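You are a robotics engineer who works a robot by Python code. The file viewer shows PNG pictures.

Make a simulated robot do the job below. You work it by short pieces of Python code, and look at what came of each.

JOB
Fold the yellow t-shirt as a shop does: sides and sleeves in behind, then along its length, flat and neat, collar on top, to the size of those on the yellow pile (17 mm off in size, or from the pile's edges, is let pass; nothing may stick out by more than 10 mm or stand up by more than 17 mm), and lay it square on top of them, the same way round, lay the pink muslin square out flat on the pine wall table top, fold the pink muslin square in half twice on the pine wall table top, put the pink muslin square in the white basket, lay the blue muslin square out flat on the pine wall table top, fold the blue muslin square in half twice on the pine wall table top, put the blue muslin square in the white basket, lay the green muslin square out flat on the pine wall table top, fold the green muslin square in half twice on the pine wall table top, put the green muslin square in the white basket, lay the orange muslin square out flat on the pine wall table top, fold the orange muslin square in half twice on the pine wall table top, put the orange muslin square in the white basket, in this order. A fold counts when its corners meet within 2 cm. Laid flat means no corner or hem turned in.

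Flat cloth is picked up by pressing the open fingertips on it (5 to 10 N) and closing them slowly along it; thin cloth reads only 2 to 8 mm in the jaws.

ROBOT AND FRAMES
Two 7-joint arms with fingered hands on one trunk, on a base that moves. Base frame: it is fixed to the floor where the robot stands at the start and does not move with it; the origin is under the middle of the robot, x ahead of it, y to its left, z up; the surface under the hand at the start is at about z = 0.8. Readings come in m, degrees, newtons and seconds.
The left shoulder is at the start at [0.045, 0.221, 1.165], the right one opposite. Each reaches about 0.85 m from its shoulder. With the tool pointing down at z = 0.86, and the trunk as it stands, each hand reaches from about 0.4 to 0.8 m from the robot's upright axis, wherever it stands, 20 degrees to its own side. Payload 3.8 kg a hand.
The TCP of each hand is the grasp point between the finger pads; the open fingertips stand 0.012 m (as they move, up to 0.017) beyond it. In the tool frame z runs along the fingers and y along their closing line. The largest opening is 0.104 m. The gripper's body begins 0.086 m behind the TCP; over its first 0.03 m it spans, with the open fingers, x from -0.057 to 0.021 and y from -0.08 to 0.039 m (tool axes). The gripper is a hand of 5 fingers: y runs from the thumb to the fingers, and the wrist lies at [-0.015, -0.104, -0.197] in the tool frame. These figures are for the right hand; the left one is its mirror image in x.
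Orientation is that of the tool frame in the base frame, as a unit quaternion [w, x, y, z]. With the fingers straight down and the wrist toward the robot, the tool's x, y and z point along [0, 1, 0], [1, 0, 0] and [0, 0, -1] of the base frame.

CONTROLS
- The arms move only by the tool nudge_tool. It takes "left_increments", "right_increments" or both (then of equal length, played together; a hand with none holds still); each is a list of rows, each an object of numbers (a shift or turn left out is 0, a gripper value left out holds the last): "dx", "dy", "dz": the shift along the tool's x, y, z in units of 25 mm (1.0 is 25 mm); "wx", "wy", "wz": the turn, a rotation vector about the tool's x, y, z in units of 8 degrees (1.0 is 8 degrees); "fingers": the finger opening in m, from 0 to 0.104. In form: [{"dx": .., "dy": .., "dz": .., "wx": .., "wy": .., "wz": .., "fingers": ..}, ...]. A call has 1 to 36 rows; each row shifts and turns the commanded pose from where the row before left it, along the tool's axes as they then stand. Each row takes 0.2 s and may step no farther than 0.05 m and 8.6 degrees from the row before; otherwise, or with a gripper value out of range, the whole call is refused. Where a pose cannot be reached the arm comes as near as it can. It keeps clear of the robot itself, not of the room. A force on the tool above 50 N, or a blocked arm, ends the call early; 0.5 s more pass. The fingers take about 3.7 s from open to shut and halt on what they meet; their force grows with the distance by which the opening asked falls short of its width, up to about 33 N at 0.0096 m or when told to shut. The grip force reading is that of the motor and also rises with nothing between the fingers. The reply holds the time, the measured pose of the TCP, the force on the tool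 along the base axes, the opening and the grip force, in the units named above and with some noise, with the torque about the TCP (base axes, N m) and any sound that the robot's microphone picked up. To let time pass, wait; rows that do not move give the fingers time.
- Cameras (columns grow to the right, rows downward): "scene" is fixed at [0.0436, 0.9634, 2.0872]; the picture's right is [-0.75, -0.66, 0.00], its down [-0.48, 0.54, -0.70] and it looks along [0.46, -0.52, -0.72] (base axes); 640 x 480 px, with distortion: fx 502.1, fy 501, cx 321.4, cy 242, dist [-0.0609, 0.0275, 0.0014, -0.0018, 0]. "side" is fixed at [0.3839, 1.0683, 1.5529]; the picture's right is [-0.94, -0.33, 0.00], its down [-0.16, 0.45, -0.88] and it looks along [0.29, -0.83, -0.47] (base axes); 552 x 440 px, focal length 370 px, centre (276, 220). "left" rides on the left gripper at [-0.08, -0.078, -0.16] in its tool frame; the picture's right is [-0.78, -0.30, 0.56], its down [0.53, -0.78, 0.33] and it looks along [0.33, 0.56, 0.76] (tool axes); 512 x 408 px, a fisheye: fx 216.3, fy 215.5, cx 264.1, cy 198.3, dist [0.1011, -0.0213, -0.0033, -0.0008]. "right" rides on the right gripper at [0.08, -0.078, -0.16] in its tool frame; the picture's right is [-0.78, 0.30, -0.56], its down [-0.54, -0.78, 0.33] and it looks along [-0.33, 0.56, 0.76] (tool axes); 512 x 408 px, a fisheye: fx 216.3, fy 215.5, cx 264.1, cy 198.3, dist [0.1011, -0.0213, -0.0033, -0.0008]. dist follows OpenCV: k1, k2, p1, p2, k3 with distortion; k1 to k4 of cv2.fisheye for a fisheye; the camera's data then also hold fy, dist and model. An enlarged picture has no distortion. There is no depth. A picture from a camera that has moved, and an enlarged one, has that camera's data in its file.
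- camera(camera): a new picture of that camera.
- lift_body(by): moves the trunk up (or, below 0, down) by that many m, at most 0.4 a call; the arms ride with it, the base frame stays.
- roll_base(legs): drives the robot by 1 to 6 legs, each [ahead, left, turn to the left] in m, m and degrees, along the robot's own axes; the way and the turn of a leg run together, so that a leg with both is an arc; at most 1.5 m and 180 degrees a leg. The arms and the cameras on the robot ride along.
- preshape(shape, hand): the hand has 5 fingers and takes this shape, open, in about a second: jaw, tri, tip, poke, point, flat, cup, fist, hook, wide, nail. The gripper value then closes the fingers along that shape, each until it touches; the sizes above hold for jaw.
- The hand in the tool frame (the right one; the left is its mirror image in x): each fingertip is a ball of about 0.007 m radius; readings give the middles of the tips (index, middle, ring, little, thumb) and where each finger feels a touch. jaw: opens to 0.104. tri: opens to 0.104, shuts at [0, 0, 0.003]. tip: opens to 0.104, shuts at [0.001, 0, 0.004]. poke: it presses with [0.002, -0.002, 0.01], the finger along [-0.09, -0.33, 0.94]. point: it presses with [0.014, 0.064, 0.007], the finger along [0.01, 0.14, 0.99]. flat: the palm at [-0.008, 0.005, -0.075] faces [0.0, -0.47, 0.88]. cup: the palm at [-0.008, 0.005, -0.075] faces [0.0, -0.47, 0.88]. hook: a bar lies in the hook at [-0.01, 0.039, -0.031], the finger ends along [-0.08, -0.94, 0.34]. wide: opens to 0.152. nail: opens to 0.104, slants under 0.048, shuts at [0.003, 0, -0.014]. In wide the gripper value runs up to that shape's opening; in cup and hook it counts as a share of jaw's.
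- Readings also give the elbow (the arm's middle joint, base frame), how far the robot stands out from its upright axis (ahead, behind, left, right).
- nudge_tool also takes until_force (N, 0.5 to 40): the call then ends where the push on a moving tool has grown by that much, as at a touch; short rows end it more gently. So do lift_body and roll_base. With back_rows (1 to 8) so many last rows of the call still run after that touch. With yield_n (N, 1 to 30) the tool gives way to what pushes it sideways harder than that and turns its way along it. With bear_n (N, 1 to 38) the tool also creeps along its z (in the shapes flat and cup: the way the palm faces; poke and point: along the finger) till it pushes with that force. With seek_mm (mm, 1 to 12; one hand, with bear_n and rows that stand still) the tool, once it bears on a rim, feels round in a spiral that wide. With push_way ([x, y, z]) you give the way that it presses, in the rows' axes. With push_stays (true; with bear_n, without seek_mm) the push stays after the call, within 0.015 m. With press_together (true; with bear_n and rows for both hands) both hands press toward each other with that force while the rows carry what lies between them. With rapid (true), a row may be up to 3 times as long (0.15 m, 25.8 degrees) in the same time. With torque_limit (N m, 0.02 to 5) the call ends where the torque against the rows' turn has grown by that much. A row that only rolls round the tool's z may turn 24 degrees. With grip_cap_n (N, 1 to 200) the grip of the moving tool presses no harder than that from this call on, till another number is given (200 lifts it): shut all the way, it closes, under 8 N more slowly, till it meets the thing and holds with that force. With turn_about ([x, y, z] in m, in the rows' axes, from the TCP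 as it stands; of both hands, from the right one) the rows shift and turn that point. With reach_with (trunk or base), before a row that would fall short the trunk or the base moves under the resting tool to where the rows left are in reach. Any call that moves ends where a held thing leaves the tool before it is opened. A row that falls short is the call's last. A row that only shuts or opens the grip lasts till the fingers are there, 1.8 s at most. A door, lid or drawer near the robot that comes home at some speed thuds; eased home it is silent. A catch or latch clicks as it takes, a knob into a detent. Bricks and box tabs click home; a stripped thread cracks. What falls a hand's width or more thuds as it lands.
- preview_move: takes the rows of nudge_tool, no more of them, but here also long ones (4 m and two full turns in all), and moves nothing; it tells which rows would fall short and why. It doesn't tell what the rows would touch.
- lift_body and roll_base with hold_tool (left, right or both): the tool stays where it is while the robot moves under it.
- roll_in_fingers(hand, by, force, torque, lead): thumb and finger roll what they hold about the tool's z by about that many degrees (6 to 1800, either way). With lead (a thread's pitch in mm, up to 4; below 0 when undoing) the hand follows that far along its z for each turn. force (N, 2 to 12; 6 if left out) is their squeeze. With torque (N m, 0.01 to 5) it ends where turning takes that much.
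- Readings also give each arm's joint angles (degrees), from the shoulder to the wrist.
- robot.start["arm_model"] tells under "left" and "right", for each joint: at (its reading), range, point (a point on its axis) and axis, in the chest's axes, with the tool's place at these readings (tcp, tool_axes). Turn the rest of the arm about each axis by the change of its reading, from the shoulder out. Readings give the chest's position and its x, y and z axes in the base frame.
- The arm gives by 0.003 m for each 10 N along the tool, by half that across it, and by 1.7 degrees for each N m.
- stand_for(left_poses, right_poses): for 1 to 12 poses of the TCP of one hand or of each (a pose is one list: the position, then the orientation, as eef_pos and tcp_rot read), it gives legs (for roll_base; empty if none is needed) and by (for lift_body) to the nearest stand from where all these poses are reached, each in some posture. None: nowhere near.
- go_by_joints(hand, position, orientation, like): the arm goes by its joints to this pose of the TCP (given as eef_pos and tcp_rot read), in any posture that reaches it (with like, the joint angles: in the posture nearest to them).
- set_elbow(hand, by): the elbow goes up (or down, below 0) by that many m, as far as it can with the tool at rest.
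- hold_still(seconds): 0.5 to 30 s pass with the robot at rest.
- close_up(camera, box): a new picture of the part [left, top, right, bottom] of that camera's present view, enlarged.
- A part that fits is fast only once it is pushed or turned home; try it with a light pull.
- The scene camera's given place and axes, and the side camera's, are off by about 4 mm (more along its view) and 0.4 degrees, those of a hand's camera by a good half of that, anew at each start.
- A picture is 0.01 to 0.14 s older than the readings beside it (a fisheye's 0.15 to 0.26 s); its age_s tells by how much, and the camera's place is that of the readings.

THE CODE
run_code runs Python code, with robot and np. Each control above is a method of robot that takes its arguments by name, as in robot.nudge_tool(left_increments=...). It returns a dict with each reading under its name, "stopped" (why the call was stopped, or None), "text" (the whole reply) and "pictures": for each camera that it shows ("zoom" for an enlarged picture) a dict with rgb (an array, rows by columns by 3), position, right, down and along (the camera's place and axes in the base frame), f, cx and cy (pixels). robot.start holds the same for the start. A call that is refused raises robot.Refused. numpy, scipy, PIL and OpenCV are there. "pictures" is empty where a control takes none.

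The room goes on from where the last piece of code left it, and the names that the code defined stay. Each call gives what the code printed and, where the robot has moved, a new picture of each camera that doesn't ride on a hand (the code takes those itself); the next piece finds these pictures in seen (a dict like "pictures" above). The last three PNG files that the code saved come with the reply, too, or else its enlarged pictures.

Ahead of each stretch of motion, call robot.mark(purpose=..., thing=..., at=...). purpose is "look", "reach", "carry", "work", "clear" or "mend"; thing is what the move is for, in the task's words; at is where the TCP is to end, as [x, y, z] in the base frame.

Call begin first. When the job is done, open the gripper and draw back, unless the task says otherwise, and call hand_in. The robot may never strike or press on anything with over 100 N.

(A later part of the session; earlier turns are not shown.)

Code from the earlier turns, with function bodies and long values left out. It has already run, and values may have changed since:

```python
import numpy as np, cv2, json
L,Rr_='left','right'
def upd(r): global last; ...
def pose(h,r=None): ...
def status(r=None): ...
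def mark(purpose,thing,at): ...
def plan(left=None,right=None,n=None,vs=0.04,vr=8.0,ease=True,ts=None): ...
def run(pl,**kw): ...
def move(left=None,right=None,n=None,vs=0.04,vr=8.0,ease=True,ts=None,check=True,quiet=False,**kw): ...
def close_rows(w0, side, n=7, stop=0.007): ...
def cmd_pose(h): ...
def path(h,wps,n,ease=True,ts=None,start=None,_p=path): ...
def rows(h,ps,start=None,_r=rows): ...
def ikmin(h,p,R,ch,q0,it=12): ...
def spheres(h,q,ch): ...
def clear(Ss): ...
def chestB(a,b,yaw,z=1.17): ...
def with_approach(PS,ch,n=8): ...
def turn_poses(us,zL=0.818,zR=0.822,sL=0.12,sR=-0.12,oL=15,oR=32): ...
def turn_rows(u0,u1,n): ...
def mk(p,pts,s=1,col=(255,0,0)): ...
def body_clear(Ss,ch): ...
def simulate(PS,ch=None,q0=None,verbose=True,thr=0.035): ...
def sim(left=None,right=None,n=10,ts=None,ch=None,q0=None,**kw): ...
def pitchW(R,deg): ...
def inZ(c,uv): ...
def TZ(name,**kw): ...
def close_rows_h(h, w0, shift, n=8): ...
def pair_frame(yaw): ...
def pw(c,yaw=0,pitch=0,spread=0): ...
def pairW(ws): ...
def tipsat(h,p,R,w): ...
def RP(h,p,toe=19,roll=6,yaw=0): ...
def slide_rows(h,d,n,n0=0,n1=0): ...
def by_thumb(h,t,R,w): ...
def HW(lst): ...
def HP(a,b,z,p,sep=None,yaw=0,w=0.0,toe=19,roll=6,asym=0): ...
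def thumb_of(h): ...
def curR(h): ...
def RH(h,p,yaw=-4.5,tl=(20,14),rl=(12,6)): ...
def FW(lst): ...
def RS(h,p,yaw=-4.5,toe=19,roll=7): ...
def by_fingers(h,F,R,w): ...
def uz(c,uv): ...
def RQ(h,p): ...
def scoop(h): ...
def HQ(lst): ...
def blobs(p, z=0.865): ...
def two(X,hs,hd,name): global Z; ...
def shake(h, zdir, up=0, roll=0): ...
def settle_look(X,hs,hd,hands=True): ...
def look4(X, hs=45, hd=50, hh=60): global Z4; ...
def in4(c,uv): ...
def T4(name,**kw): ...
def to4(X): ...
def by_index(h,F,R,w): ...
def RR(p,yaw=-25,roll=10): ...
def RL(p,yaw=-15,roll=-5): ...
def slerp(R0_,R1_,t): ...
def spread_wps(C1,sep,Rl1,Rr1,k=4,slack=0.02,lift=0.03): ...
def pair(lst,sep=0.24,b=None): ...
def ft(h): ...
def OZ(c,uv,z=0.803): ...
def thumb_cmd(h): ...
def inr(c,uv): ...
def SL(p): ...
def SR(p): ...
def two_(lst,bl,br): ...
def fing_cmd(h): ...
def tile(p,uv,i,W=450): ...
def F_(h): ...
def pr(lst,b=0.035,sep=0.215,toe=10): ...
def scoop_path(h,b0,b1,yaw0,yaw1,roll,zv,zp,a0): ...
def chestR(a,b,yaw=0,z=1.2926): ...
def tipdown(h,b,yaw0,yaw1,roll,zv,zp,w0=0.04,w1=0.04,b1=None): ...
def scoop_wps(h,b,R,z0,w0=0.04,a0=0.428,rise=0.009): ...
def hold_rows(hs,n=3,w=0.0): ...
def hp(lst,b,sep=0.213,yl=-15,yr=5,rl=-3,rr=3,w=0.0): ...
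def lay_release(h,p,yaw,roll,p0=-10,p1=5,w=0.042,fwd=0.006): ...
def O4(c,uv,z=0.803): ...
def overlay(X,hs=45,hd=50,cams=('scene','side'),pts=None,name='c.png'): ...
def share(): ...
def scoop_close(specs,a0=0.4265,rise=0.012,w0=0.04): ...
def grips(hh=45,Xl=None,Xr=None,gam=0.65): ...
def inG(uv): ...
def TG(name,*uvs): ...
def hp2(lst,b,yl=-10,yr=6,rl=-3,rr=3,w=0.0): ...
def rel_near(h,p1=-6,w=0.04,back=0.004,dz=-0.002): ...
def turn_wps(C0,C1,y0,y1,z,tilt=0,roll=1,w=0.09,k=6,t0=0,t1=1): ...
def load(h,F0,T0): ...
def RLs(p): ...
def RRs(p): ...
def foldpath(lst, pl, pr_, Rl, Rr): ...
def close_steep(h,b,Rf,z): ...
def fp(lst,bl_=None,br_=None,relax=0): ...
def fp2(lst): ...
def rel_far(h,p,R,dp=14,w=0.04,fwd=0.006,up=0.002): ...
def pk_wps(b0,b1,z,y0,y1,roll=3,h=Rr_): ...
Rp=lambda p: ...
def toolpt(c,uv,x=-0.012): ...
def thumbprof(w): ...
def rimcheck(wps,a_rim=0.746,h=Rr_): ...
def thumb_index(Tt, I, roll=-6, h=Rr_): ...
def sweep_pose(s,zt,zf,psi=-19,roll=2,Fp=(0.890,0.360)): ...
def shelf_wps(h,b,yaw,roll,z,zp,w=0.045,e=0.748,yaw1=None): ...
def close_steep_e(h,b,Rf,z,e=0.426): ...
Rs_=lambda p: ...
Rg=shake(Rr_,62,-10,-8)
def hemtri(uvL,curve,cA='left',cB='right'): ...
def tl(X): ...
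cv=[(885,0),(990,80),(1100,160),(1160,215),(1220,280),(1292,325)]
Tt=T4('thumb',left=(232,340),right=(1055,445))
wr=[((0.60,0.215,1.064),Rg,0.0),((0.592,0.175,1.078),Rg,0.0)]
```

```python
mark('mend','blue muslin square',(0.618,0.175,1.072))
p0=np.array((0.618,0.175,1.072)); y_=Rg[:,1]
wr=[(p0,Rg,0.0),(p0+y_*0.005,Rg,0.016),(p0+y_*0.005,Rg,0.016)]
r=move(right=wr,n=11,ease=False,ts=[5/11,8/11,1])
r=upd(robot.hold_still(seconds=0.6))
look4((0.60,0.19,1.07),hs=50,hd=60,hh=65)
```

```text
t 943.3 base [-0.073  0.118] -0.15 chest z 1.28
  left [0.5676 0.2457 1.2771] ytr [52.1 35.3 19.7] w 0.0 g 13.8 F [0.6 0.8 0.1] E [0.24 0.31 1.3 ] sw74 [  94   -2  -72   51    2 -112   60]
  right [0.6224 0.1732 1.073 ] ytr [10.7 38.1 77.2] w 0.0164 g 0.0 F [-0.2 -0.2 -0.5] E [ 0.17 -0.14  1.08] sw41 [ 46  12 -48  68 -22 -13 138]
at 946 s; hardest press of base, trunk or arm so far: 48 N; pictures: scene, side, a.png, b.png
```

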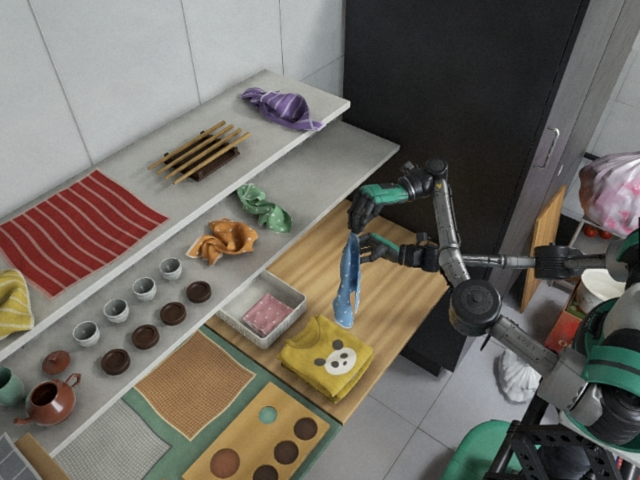

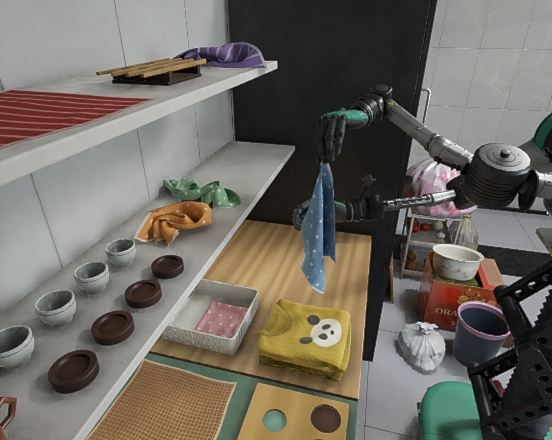

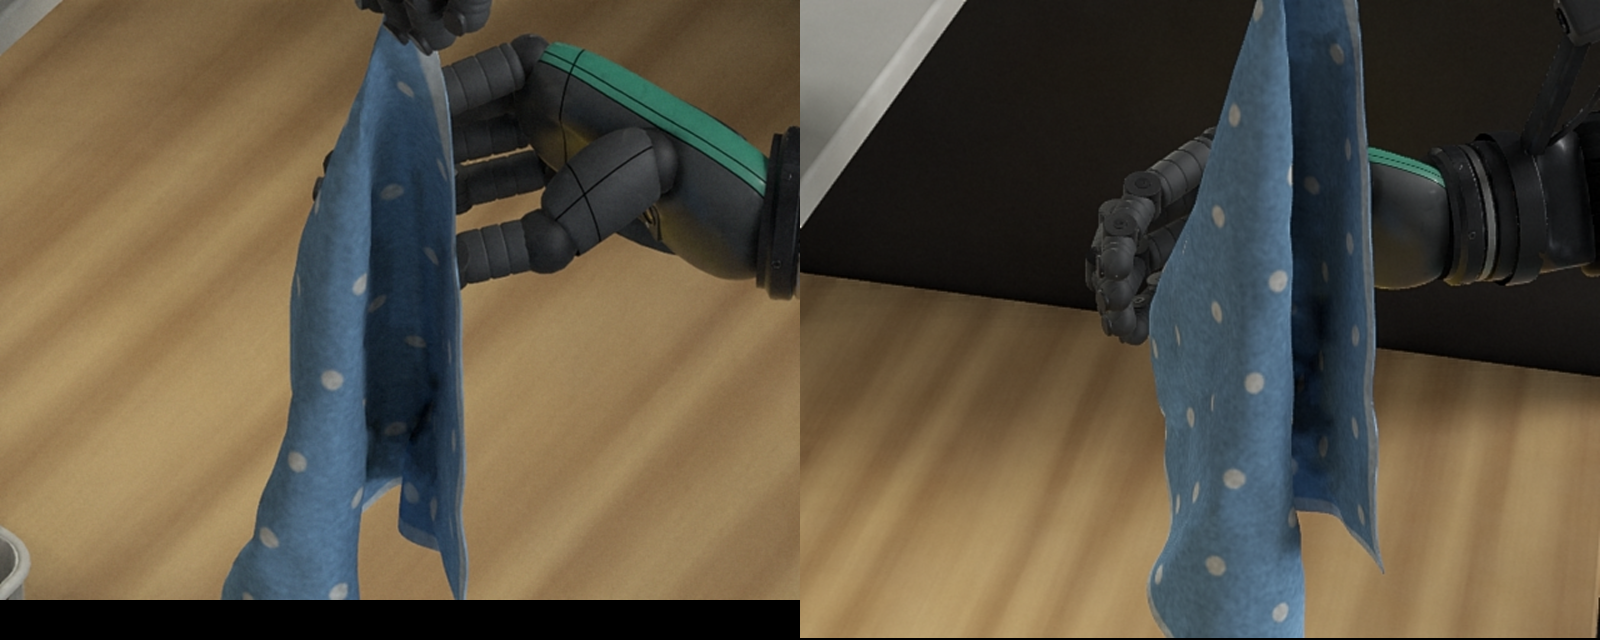

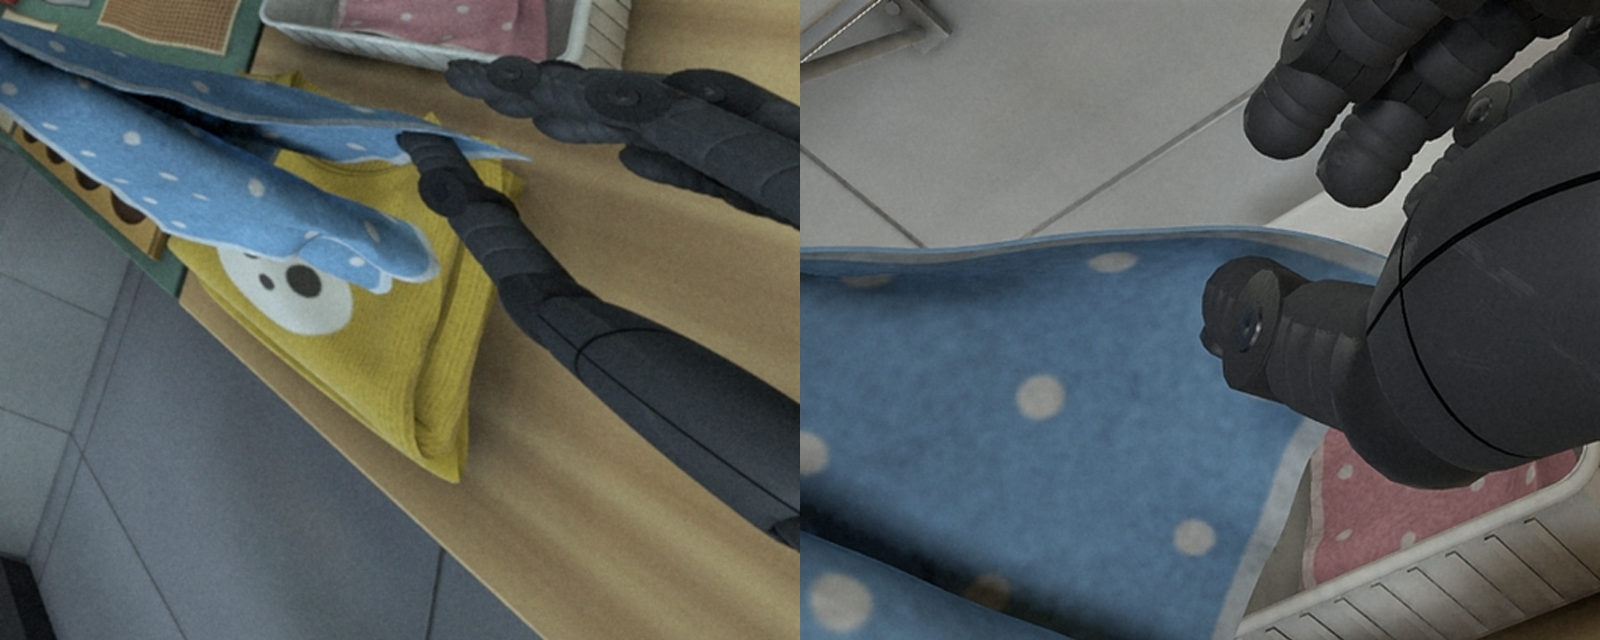

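```python
p_,R_=pose(Rr_)
cv=[(800,249),(950,250),(1050,240),(1150,229),(1230,228),(1310,238),(1385,262)]
for uv in [(470,143),(440,131),(400,126),(350,127),(300,125)]:
    d,X,u=hemtri(uv,cv); print(uv,round(d,4),X.round(4),tl(X),u.round())
Tt=T4('thumb',left=(420,148),right=(1242,293)); print(tl(Tt))
for uv,z in [((532,160),1.05)]: print(tl(O4('left',uv,z)))
print(tl(T4('hem b',left=(372,161),right=(1310,462))))
```

```text
(470, 143) 0.0 [0.612  0.1682 1.0732] [-0.0005 -0.007  -0.0092] [1319.  241.]
(440, 131) 0.0001 [0.6121 0.1736 1.0792] [ 0.0066 -0.0085 -0.0055] [1267.  233.]
(400, 126) 0.0002 [0.6075 0.1796 1.0895] [ 0.0181 -0.0138 -0.0042] [1190.  228.]
(350, 127) 0.0002 [0.5984 0.1871 1.1031] [ 0.0334 -0.0233 -0.0043] [1075.  237.]
(300, 125) 0.0001 [0.5906 0.1959 1.1155] [ 0.0477 -0.0325 -0.0024] [950. 250.]
thumb [0.6035 0.1787 1.0778] [array([-0.1,  0. ]), array([ 0.1, -0. ])]
[ 0.0067 -0.0186 -0.0048]
left (532, 160) [0.6172 0.1624 1.05  ]
[-0.0246 -0.003  -0.0078]
hem b [0.5985 0.1989 1.0478] [array([16.2,  2.7]), array([-30.3,  12. ])]
[-0.0179 -0.036   0.0157]
at 946 s; hardest press of base, trunk or arm so far: 48 N; pictures: none, as the robot has not moved
```

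```python
print(tipsat(Rr_,*pose(Rr_),0.016))
wr=[by_thumb(Rr_,(0.611,0.203,1.064),Rg,0.024),by_thumb(Rr_,(0.609,0.226,1.059),Rg,0.028)]
r=move(right=wr,n=6,quiet=True)
look4((0.61,0.22,1.06),hs=45,hd=55,hh=55)
```

```text
[[0.637 0.171 1.08 ]
 [0.638 0.168 1.064]
 [0.638 0.16  1.048]
 [0.631 0.144 1.036]
 [0.609 0.182 1.07 ]]
at 950 s; hardest press of base, trunk or arm so far: 48 N; pictures: scene, side, a.png, b.png
```

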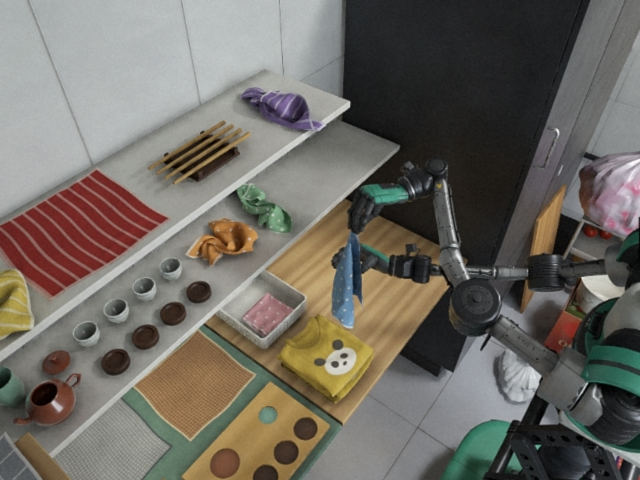

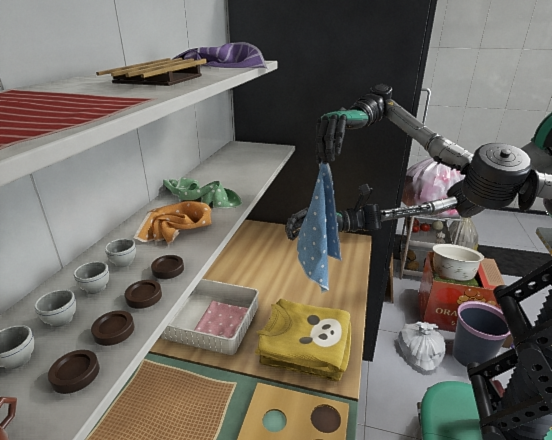

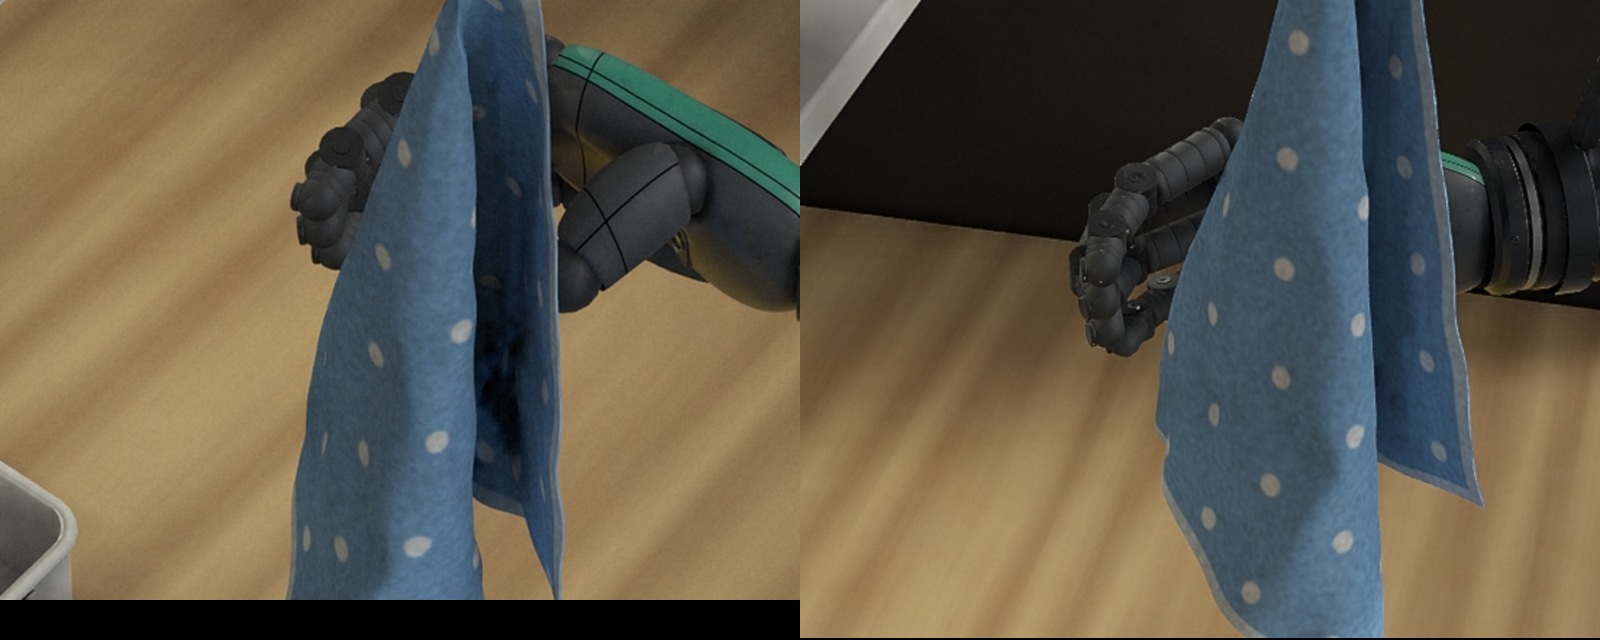

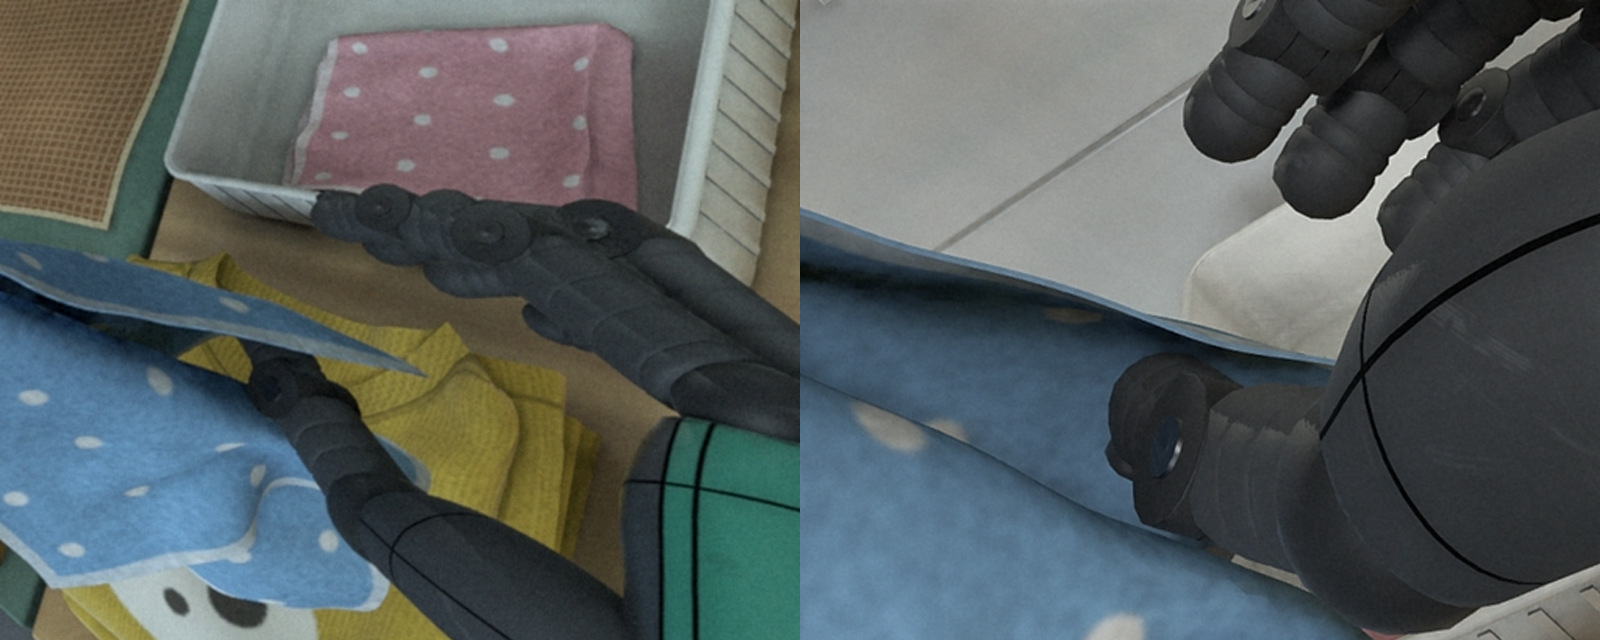

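```python
p_,R_=pose(Rr_)
cv=[(800,213),(950,258),(1050,285),(1130,312),(1200,343),(1330,364)]
for uv in [(380,368),(340,360),(300,350),(250,338),(200,328)]:
    d,X,u=hemtri(uv,cv); print(uv,round(d,4),X.round(4),tl(X),u.round())
for uv,z in [((428,377),1.04)]: print(tl(O4('left',uv,z)))
print(tl(by_thumb(Rr_,(0,0,0),Rg,0.028)[0]*-1+p_))
```

```text
(380, 368) 0.0047 [0.6072 0.2016 1.0555] [-0.0086 -0.0133 -0.0194] [1330.  364.]
(340, 360) 0.0 [0.6054 0.2051 1.0599] [-0.0035 -0.0158 -0.018 ] [1303.  360.]
(300, 350) 0.0 [0.6031 0.2095 1.0684] [ 0.0058 -0.0187 -0.0167] [1227.  347.]
(250, 338) 0.0 [0.5994 0.213  1.0826] [ 0.0205 -0.0216 -0.0178] [1120.  309.]
(200, 328) 0.0001 [0.5953 0.2166 1.0963] [ 0.0348 -0.0251 -0.019 ] [1004.  273.]
left (428, 377) [0.612  0.1971 1.04  ]
[-0.0249 -0.0089 -0.0185]
[-0.0001 -0.022   0.002 ]
at 950 s; hardest press of base, trunk or arm so far: 48 N; pictures: none, as the robot has not moved
```

```python
wr=[by_thumb(Rr_,(0.612,0.239,1.058),Rg,0.028)]
pl=plan(None,wr,4)
pl['right_increments']+=close_rows(0.028,-0.6,n=6)
r=run(pl); status()
look4((0.615,0.23,1.06),hs=45,hd=55,hh=55)
```

```text
t 953.4 base [-0.073  0.118] -0.15 chest z 1.28
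  left [0.5676 0.2458 1.277 ] ytr [52.1 35.3 19.7] w 0.0 g 13.7 F [0.7 0.9 0.2] E [0.24 0.31 1.3 ] sw74 [  94   -2  -72   51    2 -112   60]
  right [0.6253 0.2296 1.0605] ytr [10.9 38.1 77.1] w 0.0035 g 13.5 F [-0.  -0.3 -0.3] E [ 0.16 -0.08  1.08] sw29 [ 45  -1 -42  57 -34 -11 139]
at 954 s; hardest press of base, trunk or arm so far: 48 N; pictures: scene, side, a.png, b.png
```

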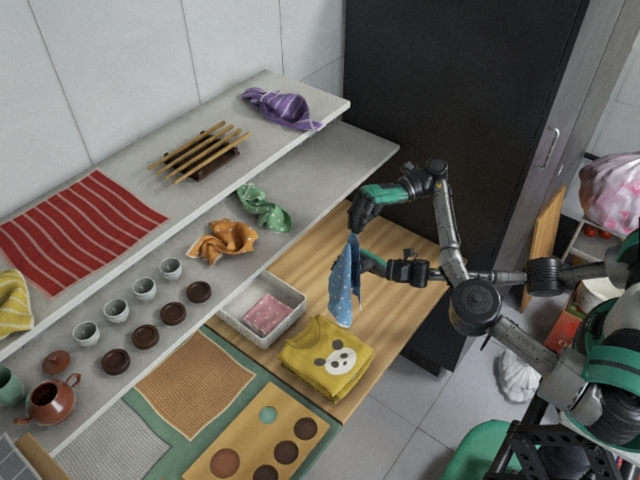

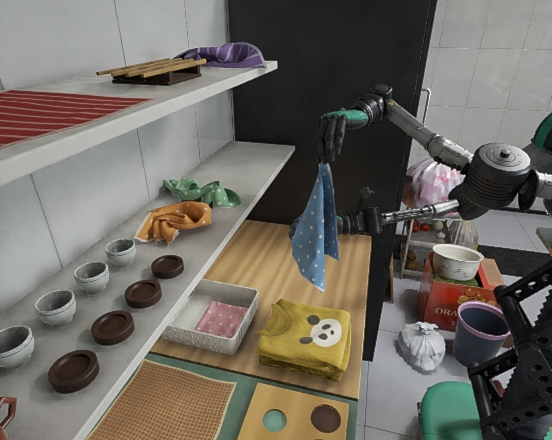

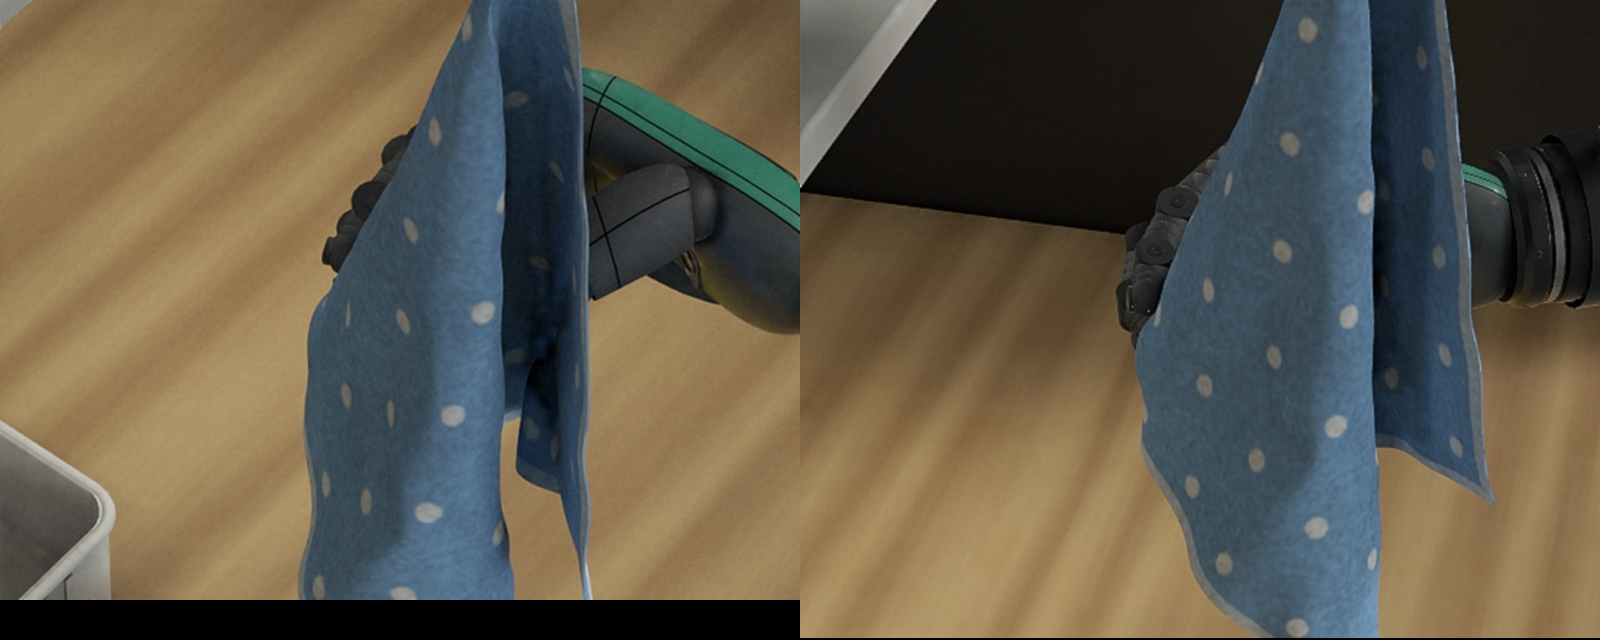

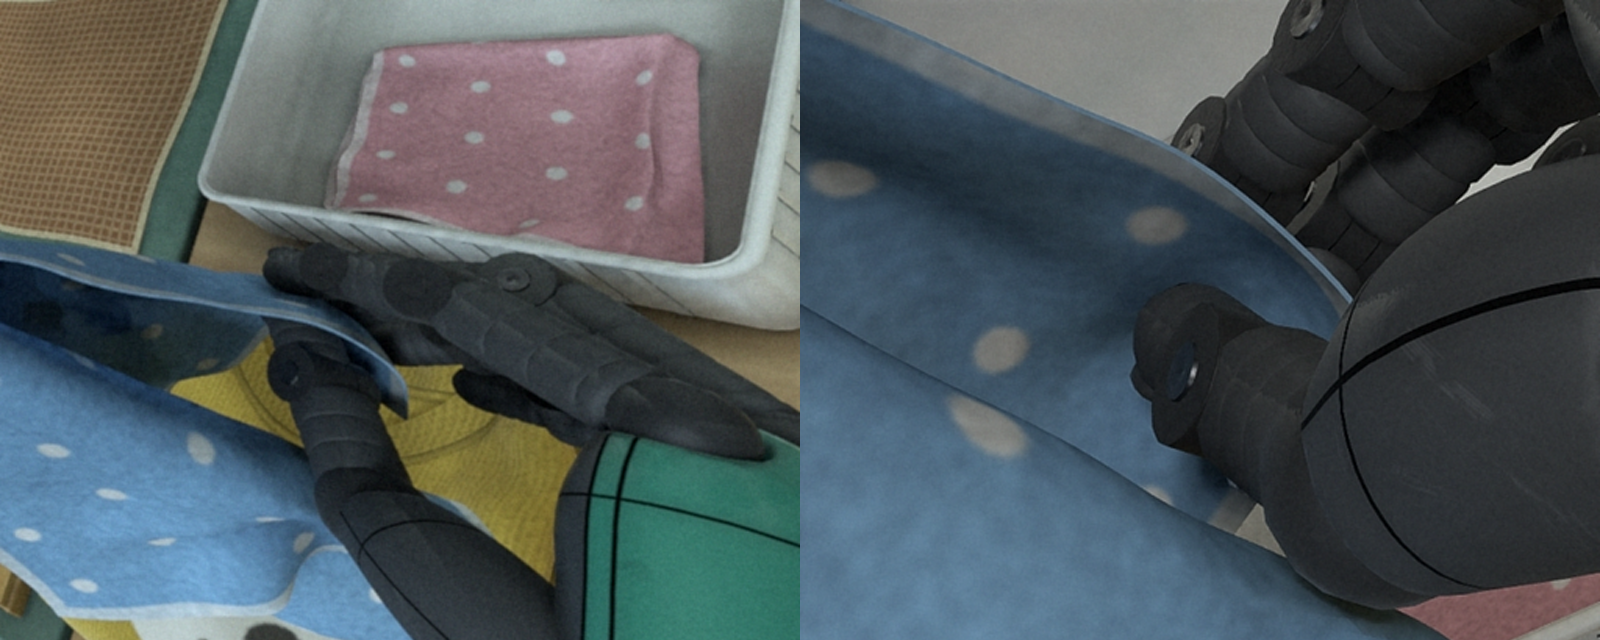

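```python
RLb=lambda p: RL(p,-10,-15); RRb=lambda p: RR(p,0,0)
W=spread_wps((0.405,-0.037,1.11),0.214,RLb(18),RRb(18),slack=0.02,lift=0.0)
for a,b in zip(W['left'],W['right']): print(a[0].round(3),b[0].round(3),np.linalg.norm(a[0]-b[0]).round(3))
e=sim(n=20,**W); print({k:v for k,v in e[2].items() if v[0]<0.1})
```

```text
[0.551 0.214 1.245] [0.6   0.124 1.063] 0.208
[0.516 0.173 1.205] [0.551 0.027 1.074] 0.199
[0.466 0.126 1.16 ] [ 0.485 -0.063  1.089] 0.203
[0.405 0.07  1.11 ] [ 0.405 -0.144  1.11 ] 0.214
err {'left': 0, 'right': 0.0001} arm-arm (0.042, 'cam', 'cam', 12) {}
   left [ 56.  26. -60. 119.  21. -81.  64.] sw56 E [0.18 0.44 1.13]
   right [ 90.  84. -91. 134.  40. -57.  65.] sw91 E [ 0.01 -0.39  1.28]
{('right', 'fridge'): (0.091, 'fore', 8)}
at 954 s; hardest press of base, trunk or arm so far: 48 N; pictures: none, as the robot has not moved
```

```python
mark('work','blue muslin square',(0.405,-0.144,1.11))
r=move(n=20,**W)
look4((0.41,-0.037,1.0),hs=80,hd=90,hh=190)
```

```text
t 959.0 base [-0.073  0.118] -0.15 chest z 1.279
  left [0.4034 0.0696 1.1114] ytr [-13.8  17.7 -11.1] w 0.0 g 14.0 F [ 0.1 -1.4  0.6] E [0.18 0.44 1.13] sw57 [ 57  26 -60 120  22 -81  65]
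  right [ 0.404  -0.1434  1.1087] ytr [ 0.  18.3  0.3] w 0.0 g 13.8 F [ 0.2  1.5 -0.2] E [ 0.01 -0.39  1.27] sw90 [ 85  85 -86 134  39 -57  66]
at 960 s; hardest press of base, trunk or arm so far: 48 N; pictures: scene, side, a.png, b.png
```

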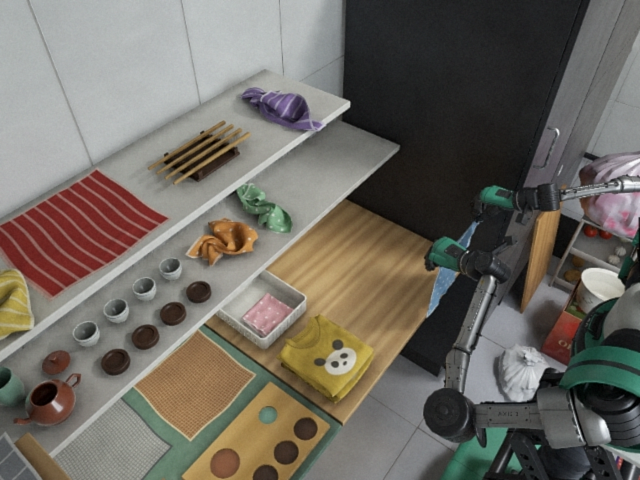

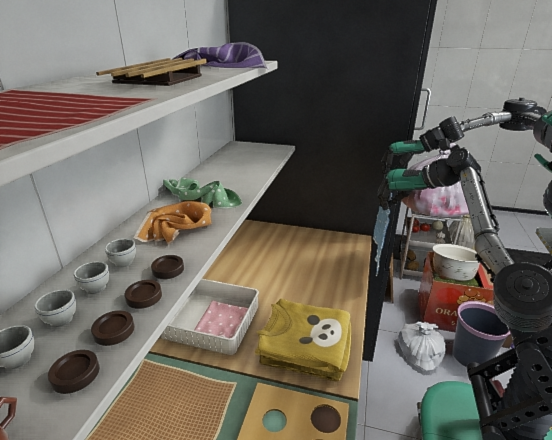

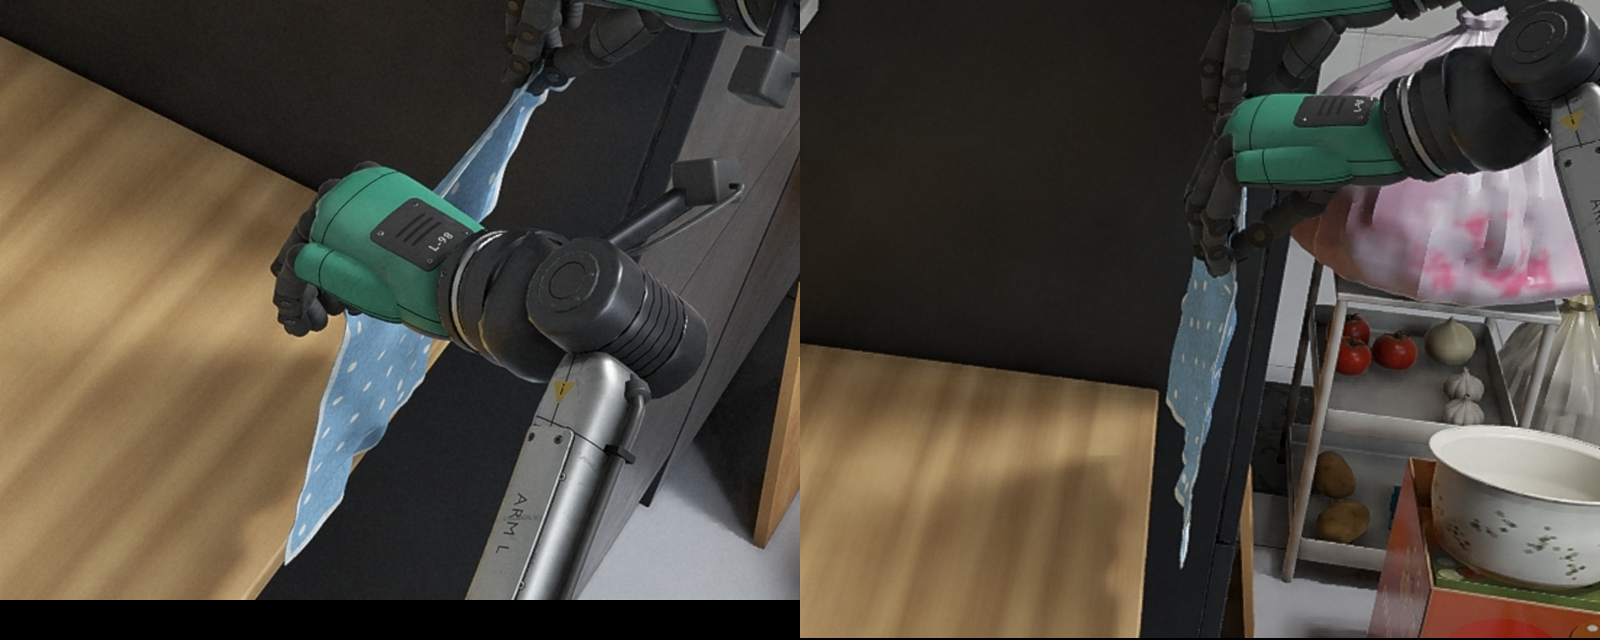

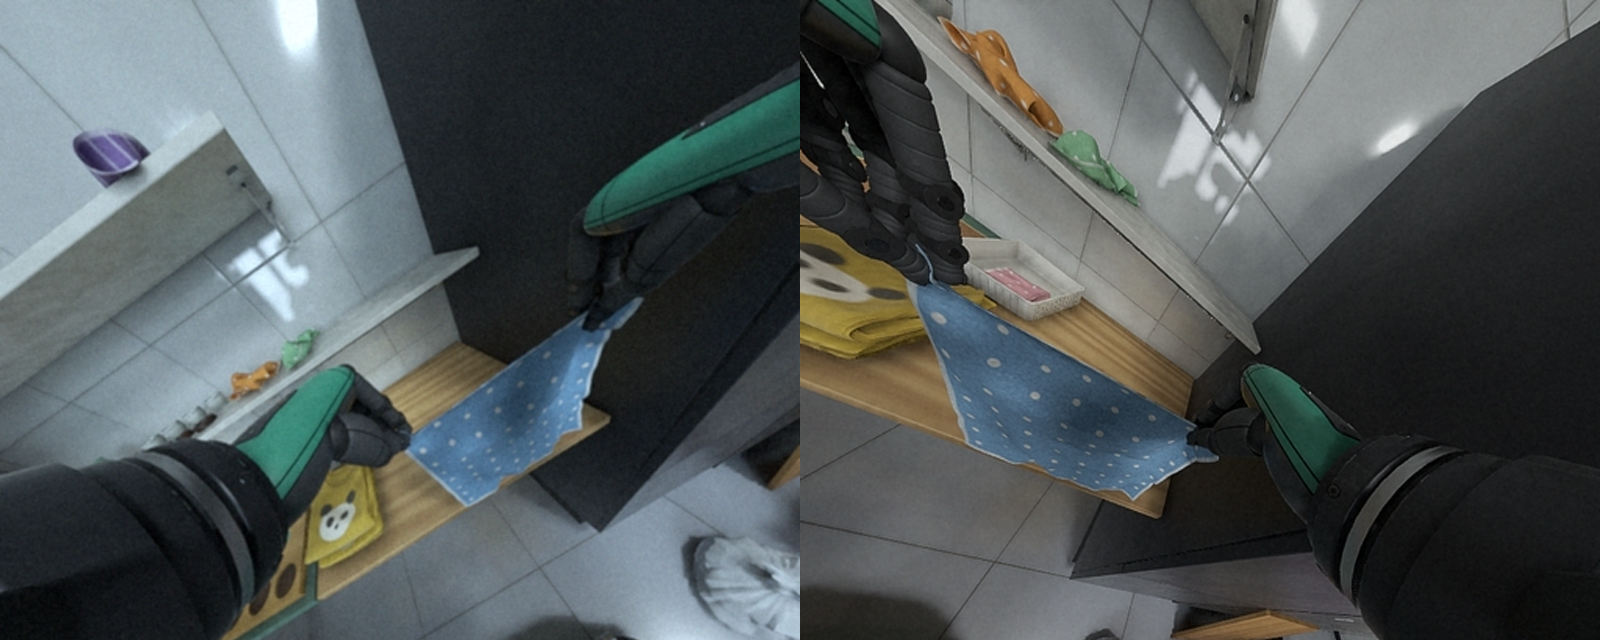

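```python
look4((0.405,-0.037,1.11),hs=50,hd=45,hh=90)
```

```text
at 960 s; hardest press of base, trunk or arm so far: 48 N; pictures: a.png, b.png
```

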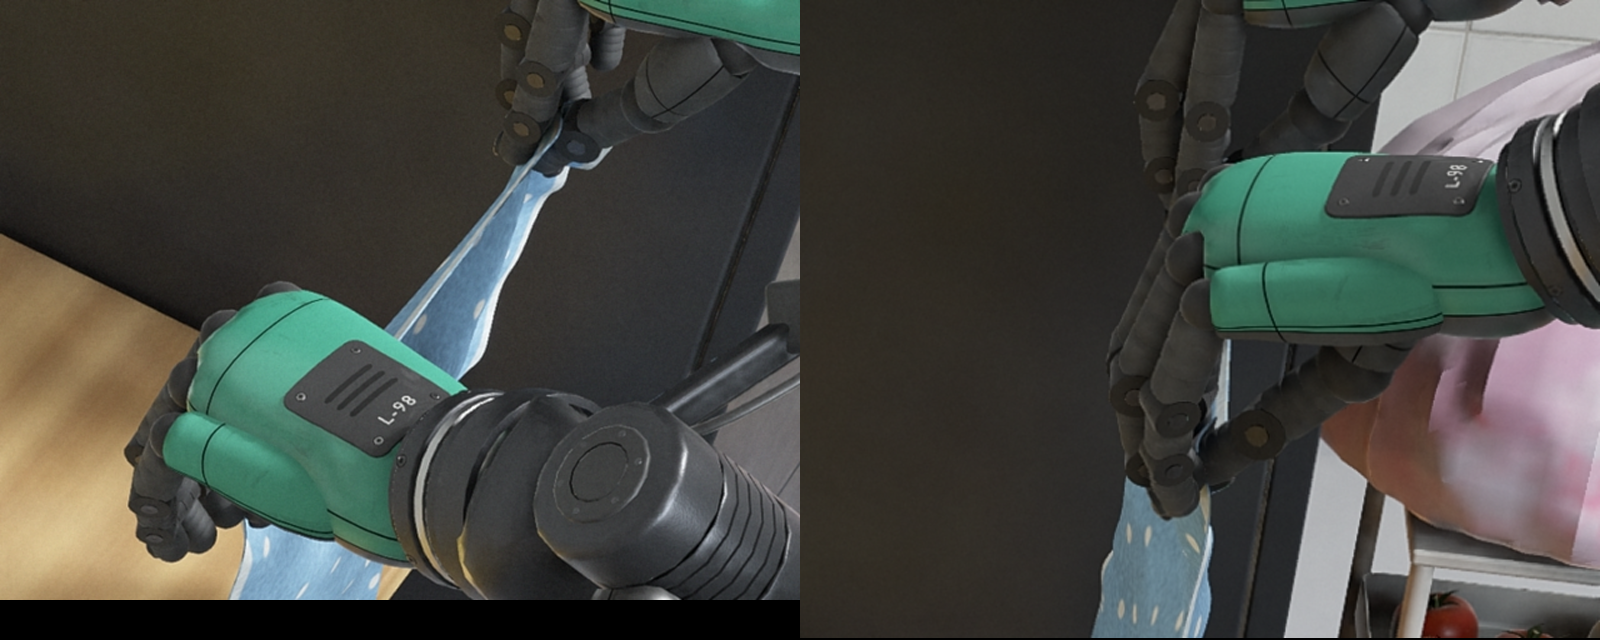

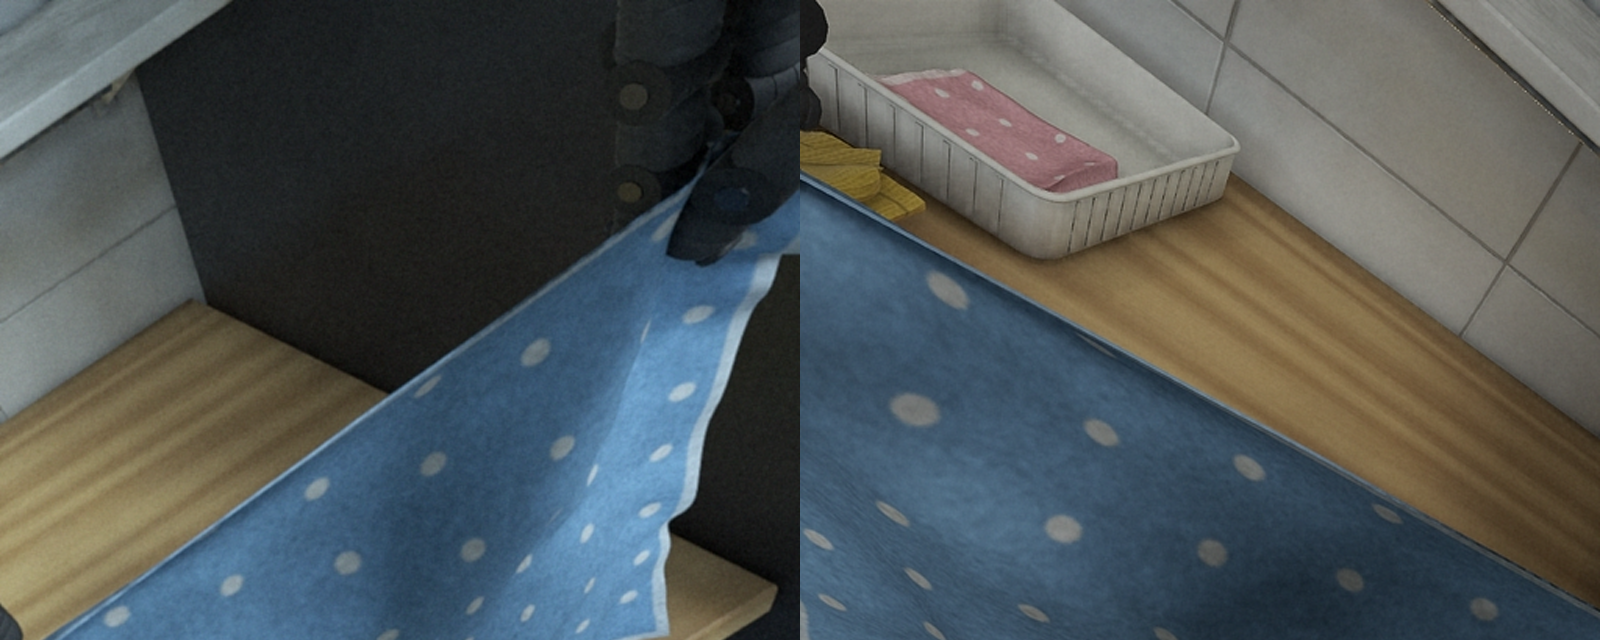

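```python
wl=[((0.402,0.068,0.885),RLb(3),0.0)]; wr=[((0.402,-0.142,0.889),RRb(3),0.0)]
e=sim(left=wl,right=wr,n=12); q=e[3]
ch=chestR(0.14,0.21,0,1.279)
wl2=[((0.66,0.161,0.836),RLb(-18),0.0),((0.668,0.161,0.817),RLb(-10),0.0)]; wr2=[((0.66,-0.051,0.840),RRb(-18),0.0),((0.668,-0.051,0.821),RRb(-10),0.0)]
e2=sim(left=wl2,right=wr2,n=12,ch=ch,q0=q); print({k:v for k,v in e2[2].items() if v[0]<0.1})
print(tipsat(L,*wl2[0]),tipsat(L,*wl2[1]),tipsat(Rr_,*wr2[1]))
```

```text
err {'left': 0, 'right': 0} arm-arm (0.059, 'cam', 'cam', 11) {}
   left [ 43.  24. -69.  98.  19. -59.  66.] sw55 E [0.14 0.44 1.08]
   right [ 69.  69. -98. 112.  27. -46.  74.] sw98 E [ 0.07 -0.36  1.22]
err {'left': 0, 'right': 0} arm-arm (0.059, 'cam', 'cam', 0) {('left', 'basket'): (0.005, 'knuck', 11), ('left', 'pile'): (0.019, 'palm', 11), ('right', 'fridge'): (-0.029, 'elbow', 2)}
   left [ 49.  12. -68.  66.  40. -51.  48.] sw56 E [0.38 0.47 1.09]
   right [  70.   51. -101.   83.   54.  -42.   53.] sw101 E [ 0.36 -0.22  1.2 ]
{('left', 'shelf'): (0.089, 'wrist', 8), ('left', 'table'): (0.025, 'knuck', 11), ('left', 'basket'): (0.005, 'knuck', 11), ('left', 'pile'): (0.019, 'palm', 11), ('right', 'fridge'): (-0.029, 'elbow', 2), ('right', 'shelf'): (0.089, 'wrist', 8), ('right', 'table'): (0.041, 'knuck', 11)}
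[[0.665 0.153 0.832]
 [0.666 0.169 0.827]
 [0.67  0.186 0.825]
 [0.675 0.205 0.835]
 [0.652 0.162 0.837]] [[0.673 0.153 0.814]
 [0.675 0.169 0.809]
 [0.679 0.186 0.808]
 [0.683 0.205 0.818]
 [0.66  0.162 0.816]] [[ 0.674 -0.045  0.816]
 [ 0.674 -0.062  0.816]
 [ 0.676 -0.079  0.82 ]
 [ 0.677 -0.094  0.835]
 [ 0.66  -0.051  0.82 ]]
at 960 s; hardest press of base, trunk or arm so far: 48 N; pictures: none, as the robot has not moved
```

```python
RRb=lambda p: RR(p,-6,0)
wl=[((0.402,0.054,0.883),RLb(3),0.0)]; wr=[((0.402,-0.156,0.887),RRb(3),0.0)]
mark('work','blue muslin square',(0.668,-0.065,0.82))
r=move(left=wl,right=wr,n=10)
r=upd(robot.set_elbow(hand='right',by=-0.13)); status()
wl2=[((0.66,0.146,0.836),RLb(-18),0.0),((0.668,0.146,0.817),RLb(-10),0.0)]; wr2=[((0.66,-0.066,0.840),RRb(-18),0.0),((0.668,-0.066,0.821),RRb(-10),0.0)]
e2=sim(left=wl2,right=wr2,n=12,ch=chestR(0.14,0.21,0,1.279)); print({k:v for k,v in e2[2].items() if v[0]<0.1})
```

```text
t 962.1 base [-0.073  0.118] -0.15 chest z 1.279
  left [0.4018 0.054  0.8832] ytr [-10.8   2.7 -14.6] w 0.0 g 14.2 F [ 0.5 -0.7  0.5] E [0.14 0.42 1.07] sw54 [ 43  22 -69  96  18 -60  66]
  right [ 0.4015 -0.1562  0.8862] ytr [-6.1  2.8 -0. ] w 0.0 g 14.0 F [-0.1  0.5  0.1] E [ 0.07 -0.36  1.22] sw98 [ 69  69 -99 112  26 -50  80]
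t 964.3 base [-0.073  0.118] -0.15 chest z 1.279
  left [0.4015 0.0535 0.8835] ytr [-10.9   2.9 -14.7] w 0.0 g 13.9 F [ 0.5 -0.5  0.5] E [0.14 0.42 1.07] sw54 [ 43  22 -69  96  18 -60  66]
  right [ 0.401  -0.1572  0.8869] ytr [-6.3  2.8  0.1] w 0.0 g 14.7 F [ 0.   0.2 -0.1] E [ 0.   -0.33  1.1 ] sw63 [ 10  54 -28 112  22 -61  49]
err {'left': 0, 'right': 0} arm-arm (0.053, 'cam', 'cam', 0) {('left', 'basket'): (0.015, 'knuck', 10), ('left', 'pile'): (0.033, 'palm', 11)}
   left [ 49.   9. -68.  63.  39. -51.  49.] sw55 E [0.38 0.45 1.09]
   right [ 28.  39. -37.  83.  31. -64.  33.] sw55 E [ 0.29 -0.18  1.07]
{('left', 'shelf'): (0.089, 'wrist', 8), ('left', 'table'): (0.025, 'knuck', 11), ('left', 'basket'): (0.015, 'knuck', 10), ('left', 'pile'): (0.033, 'palm', 11), ('right', 'fridge'): (0.038, 'elbow', 4), ('right', 'shelf'): (0.09, 'wrist', 8), ('right', 'table'): (0.042, 'knuck', 11)}
at 965 s; hardest press of base, trunk or arm so far: 48 N; pictures: scene, side
```

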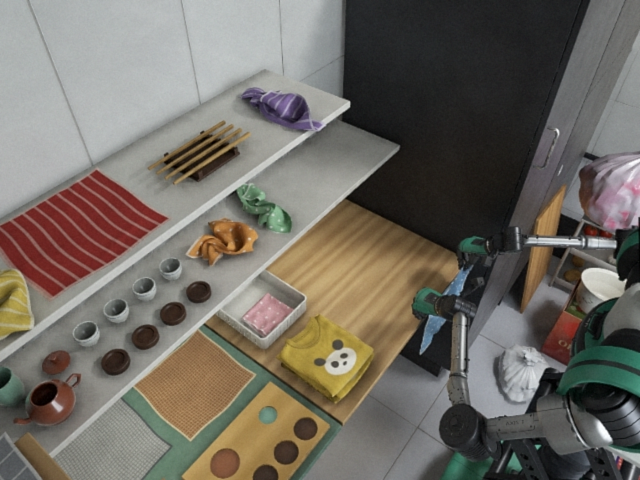

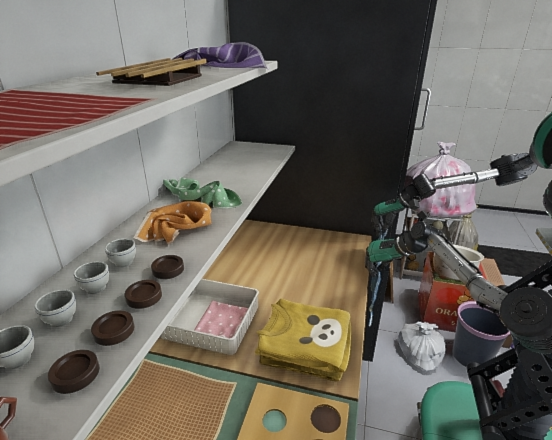

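```python
r=upd(robot.roll_base(legs=[[0.0,0.094,0.0],[0.213,0.0,0.0]])); status()
look4((0.52,0.04,0.83),hs=80,hd=90,hh=170)
```

```text
t 967.7 base [0.141 0.208] 0.45 chest z 1.279
  left [0.6118 0.1454 0.8842] ytr [-10.6   2.9 -14.7] w 0.0 g 14.2 F [ 0.1 -0.3  0.3] E [0.35 0.52 1.07] sw54 [ 43  22 -69  96  18 -60  66]
  right [ 0.6125 -0.0647  0.8876] ytr [-6.   3.   0.1] w 0.0 g 13.4 F [-0.2 -0.1  0. ] E [ 0.22 -0.24  1.1 ] sw63 [ 10  54 -29 112  22 -61  49]
at 968 s; hardest press of base, trunk or arm so far: 48 N; pictures: scene, side, a.png, b.png
```

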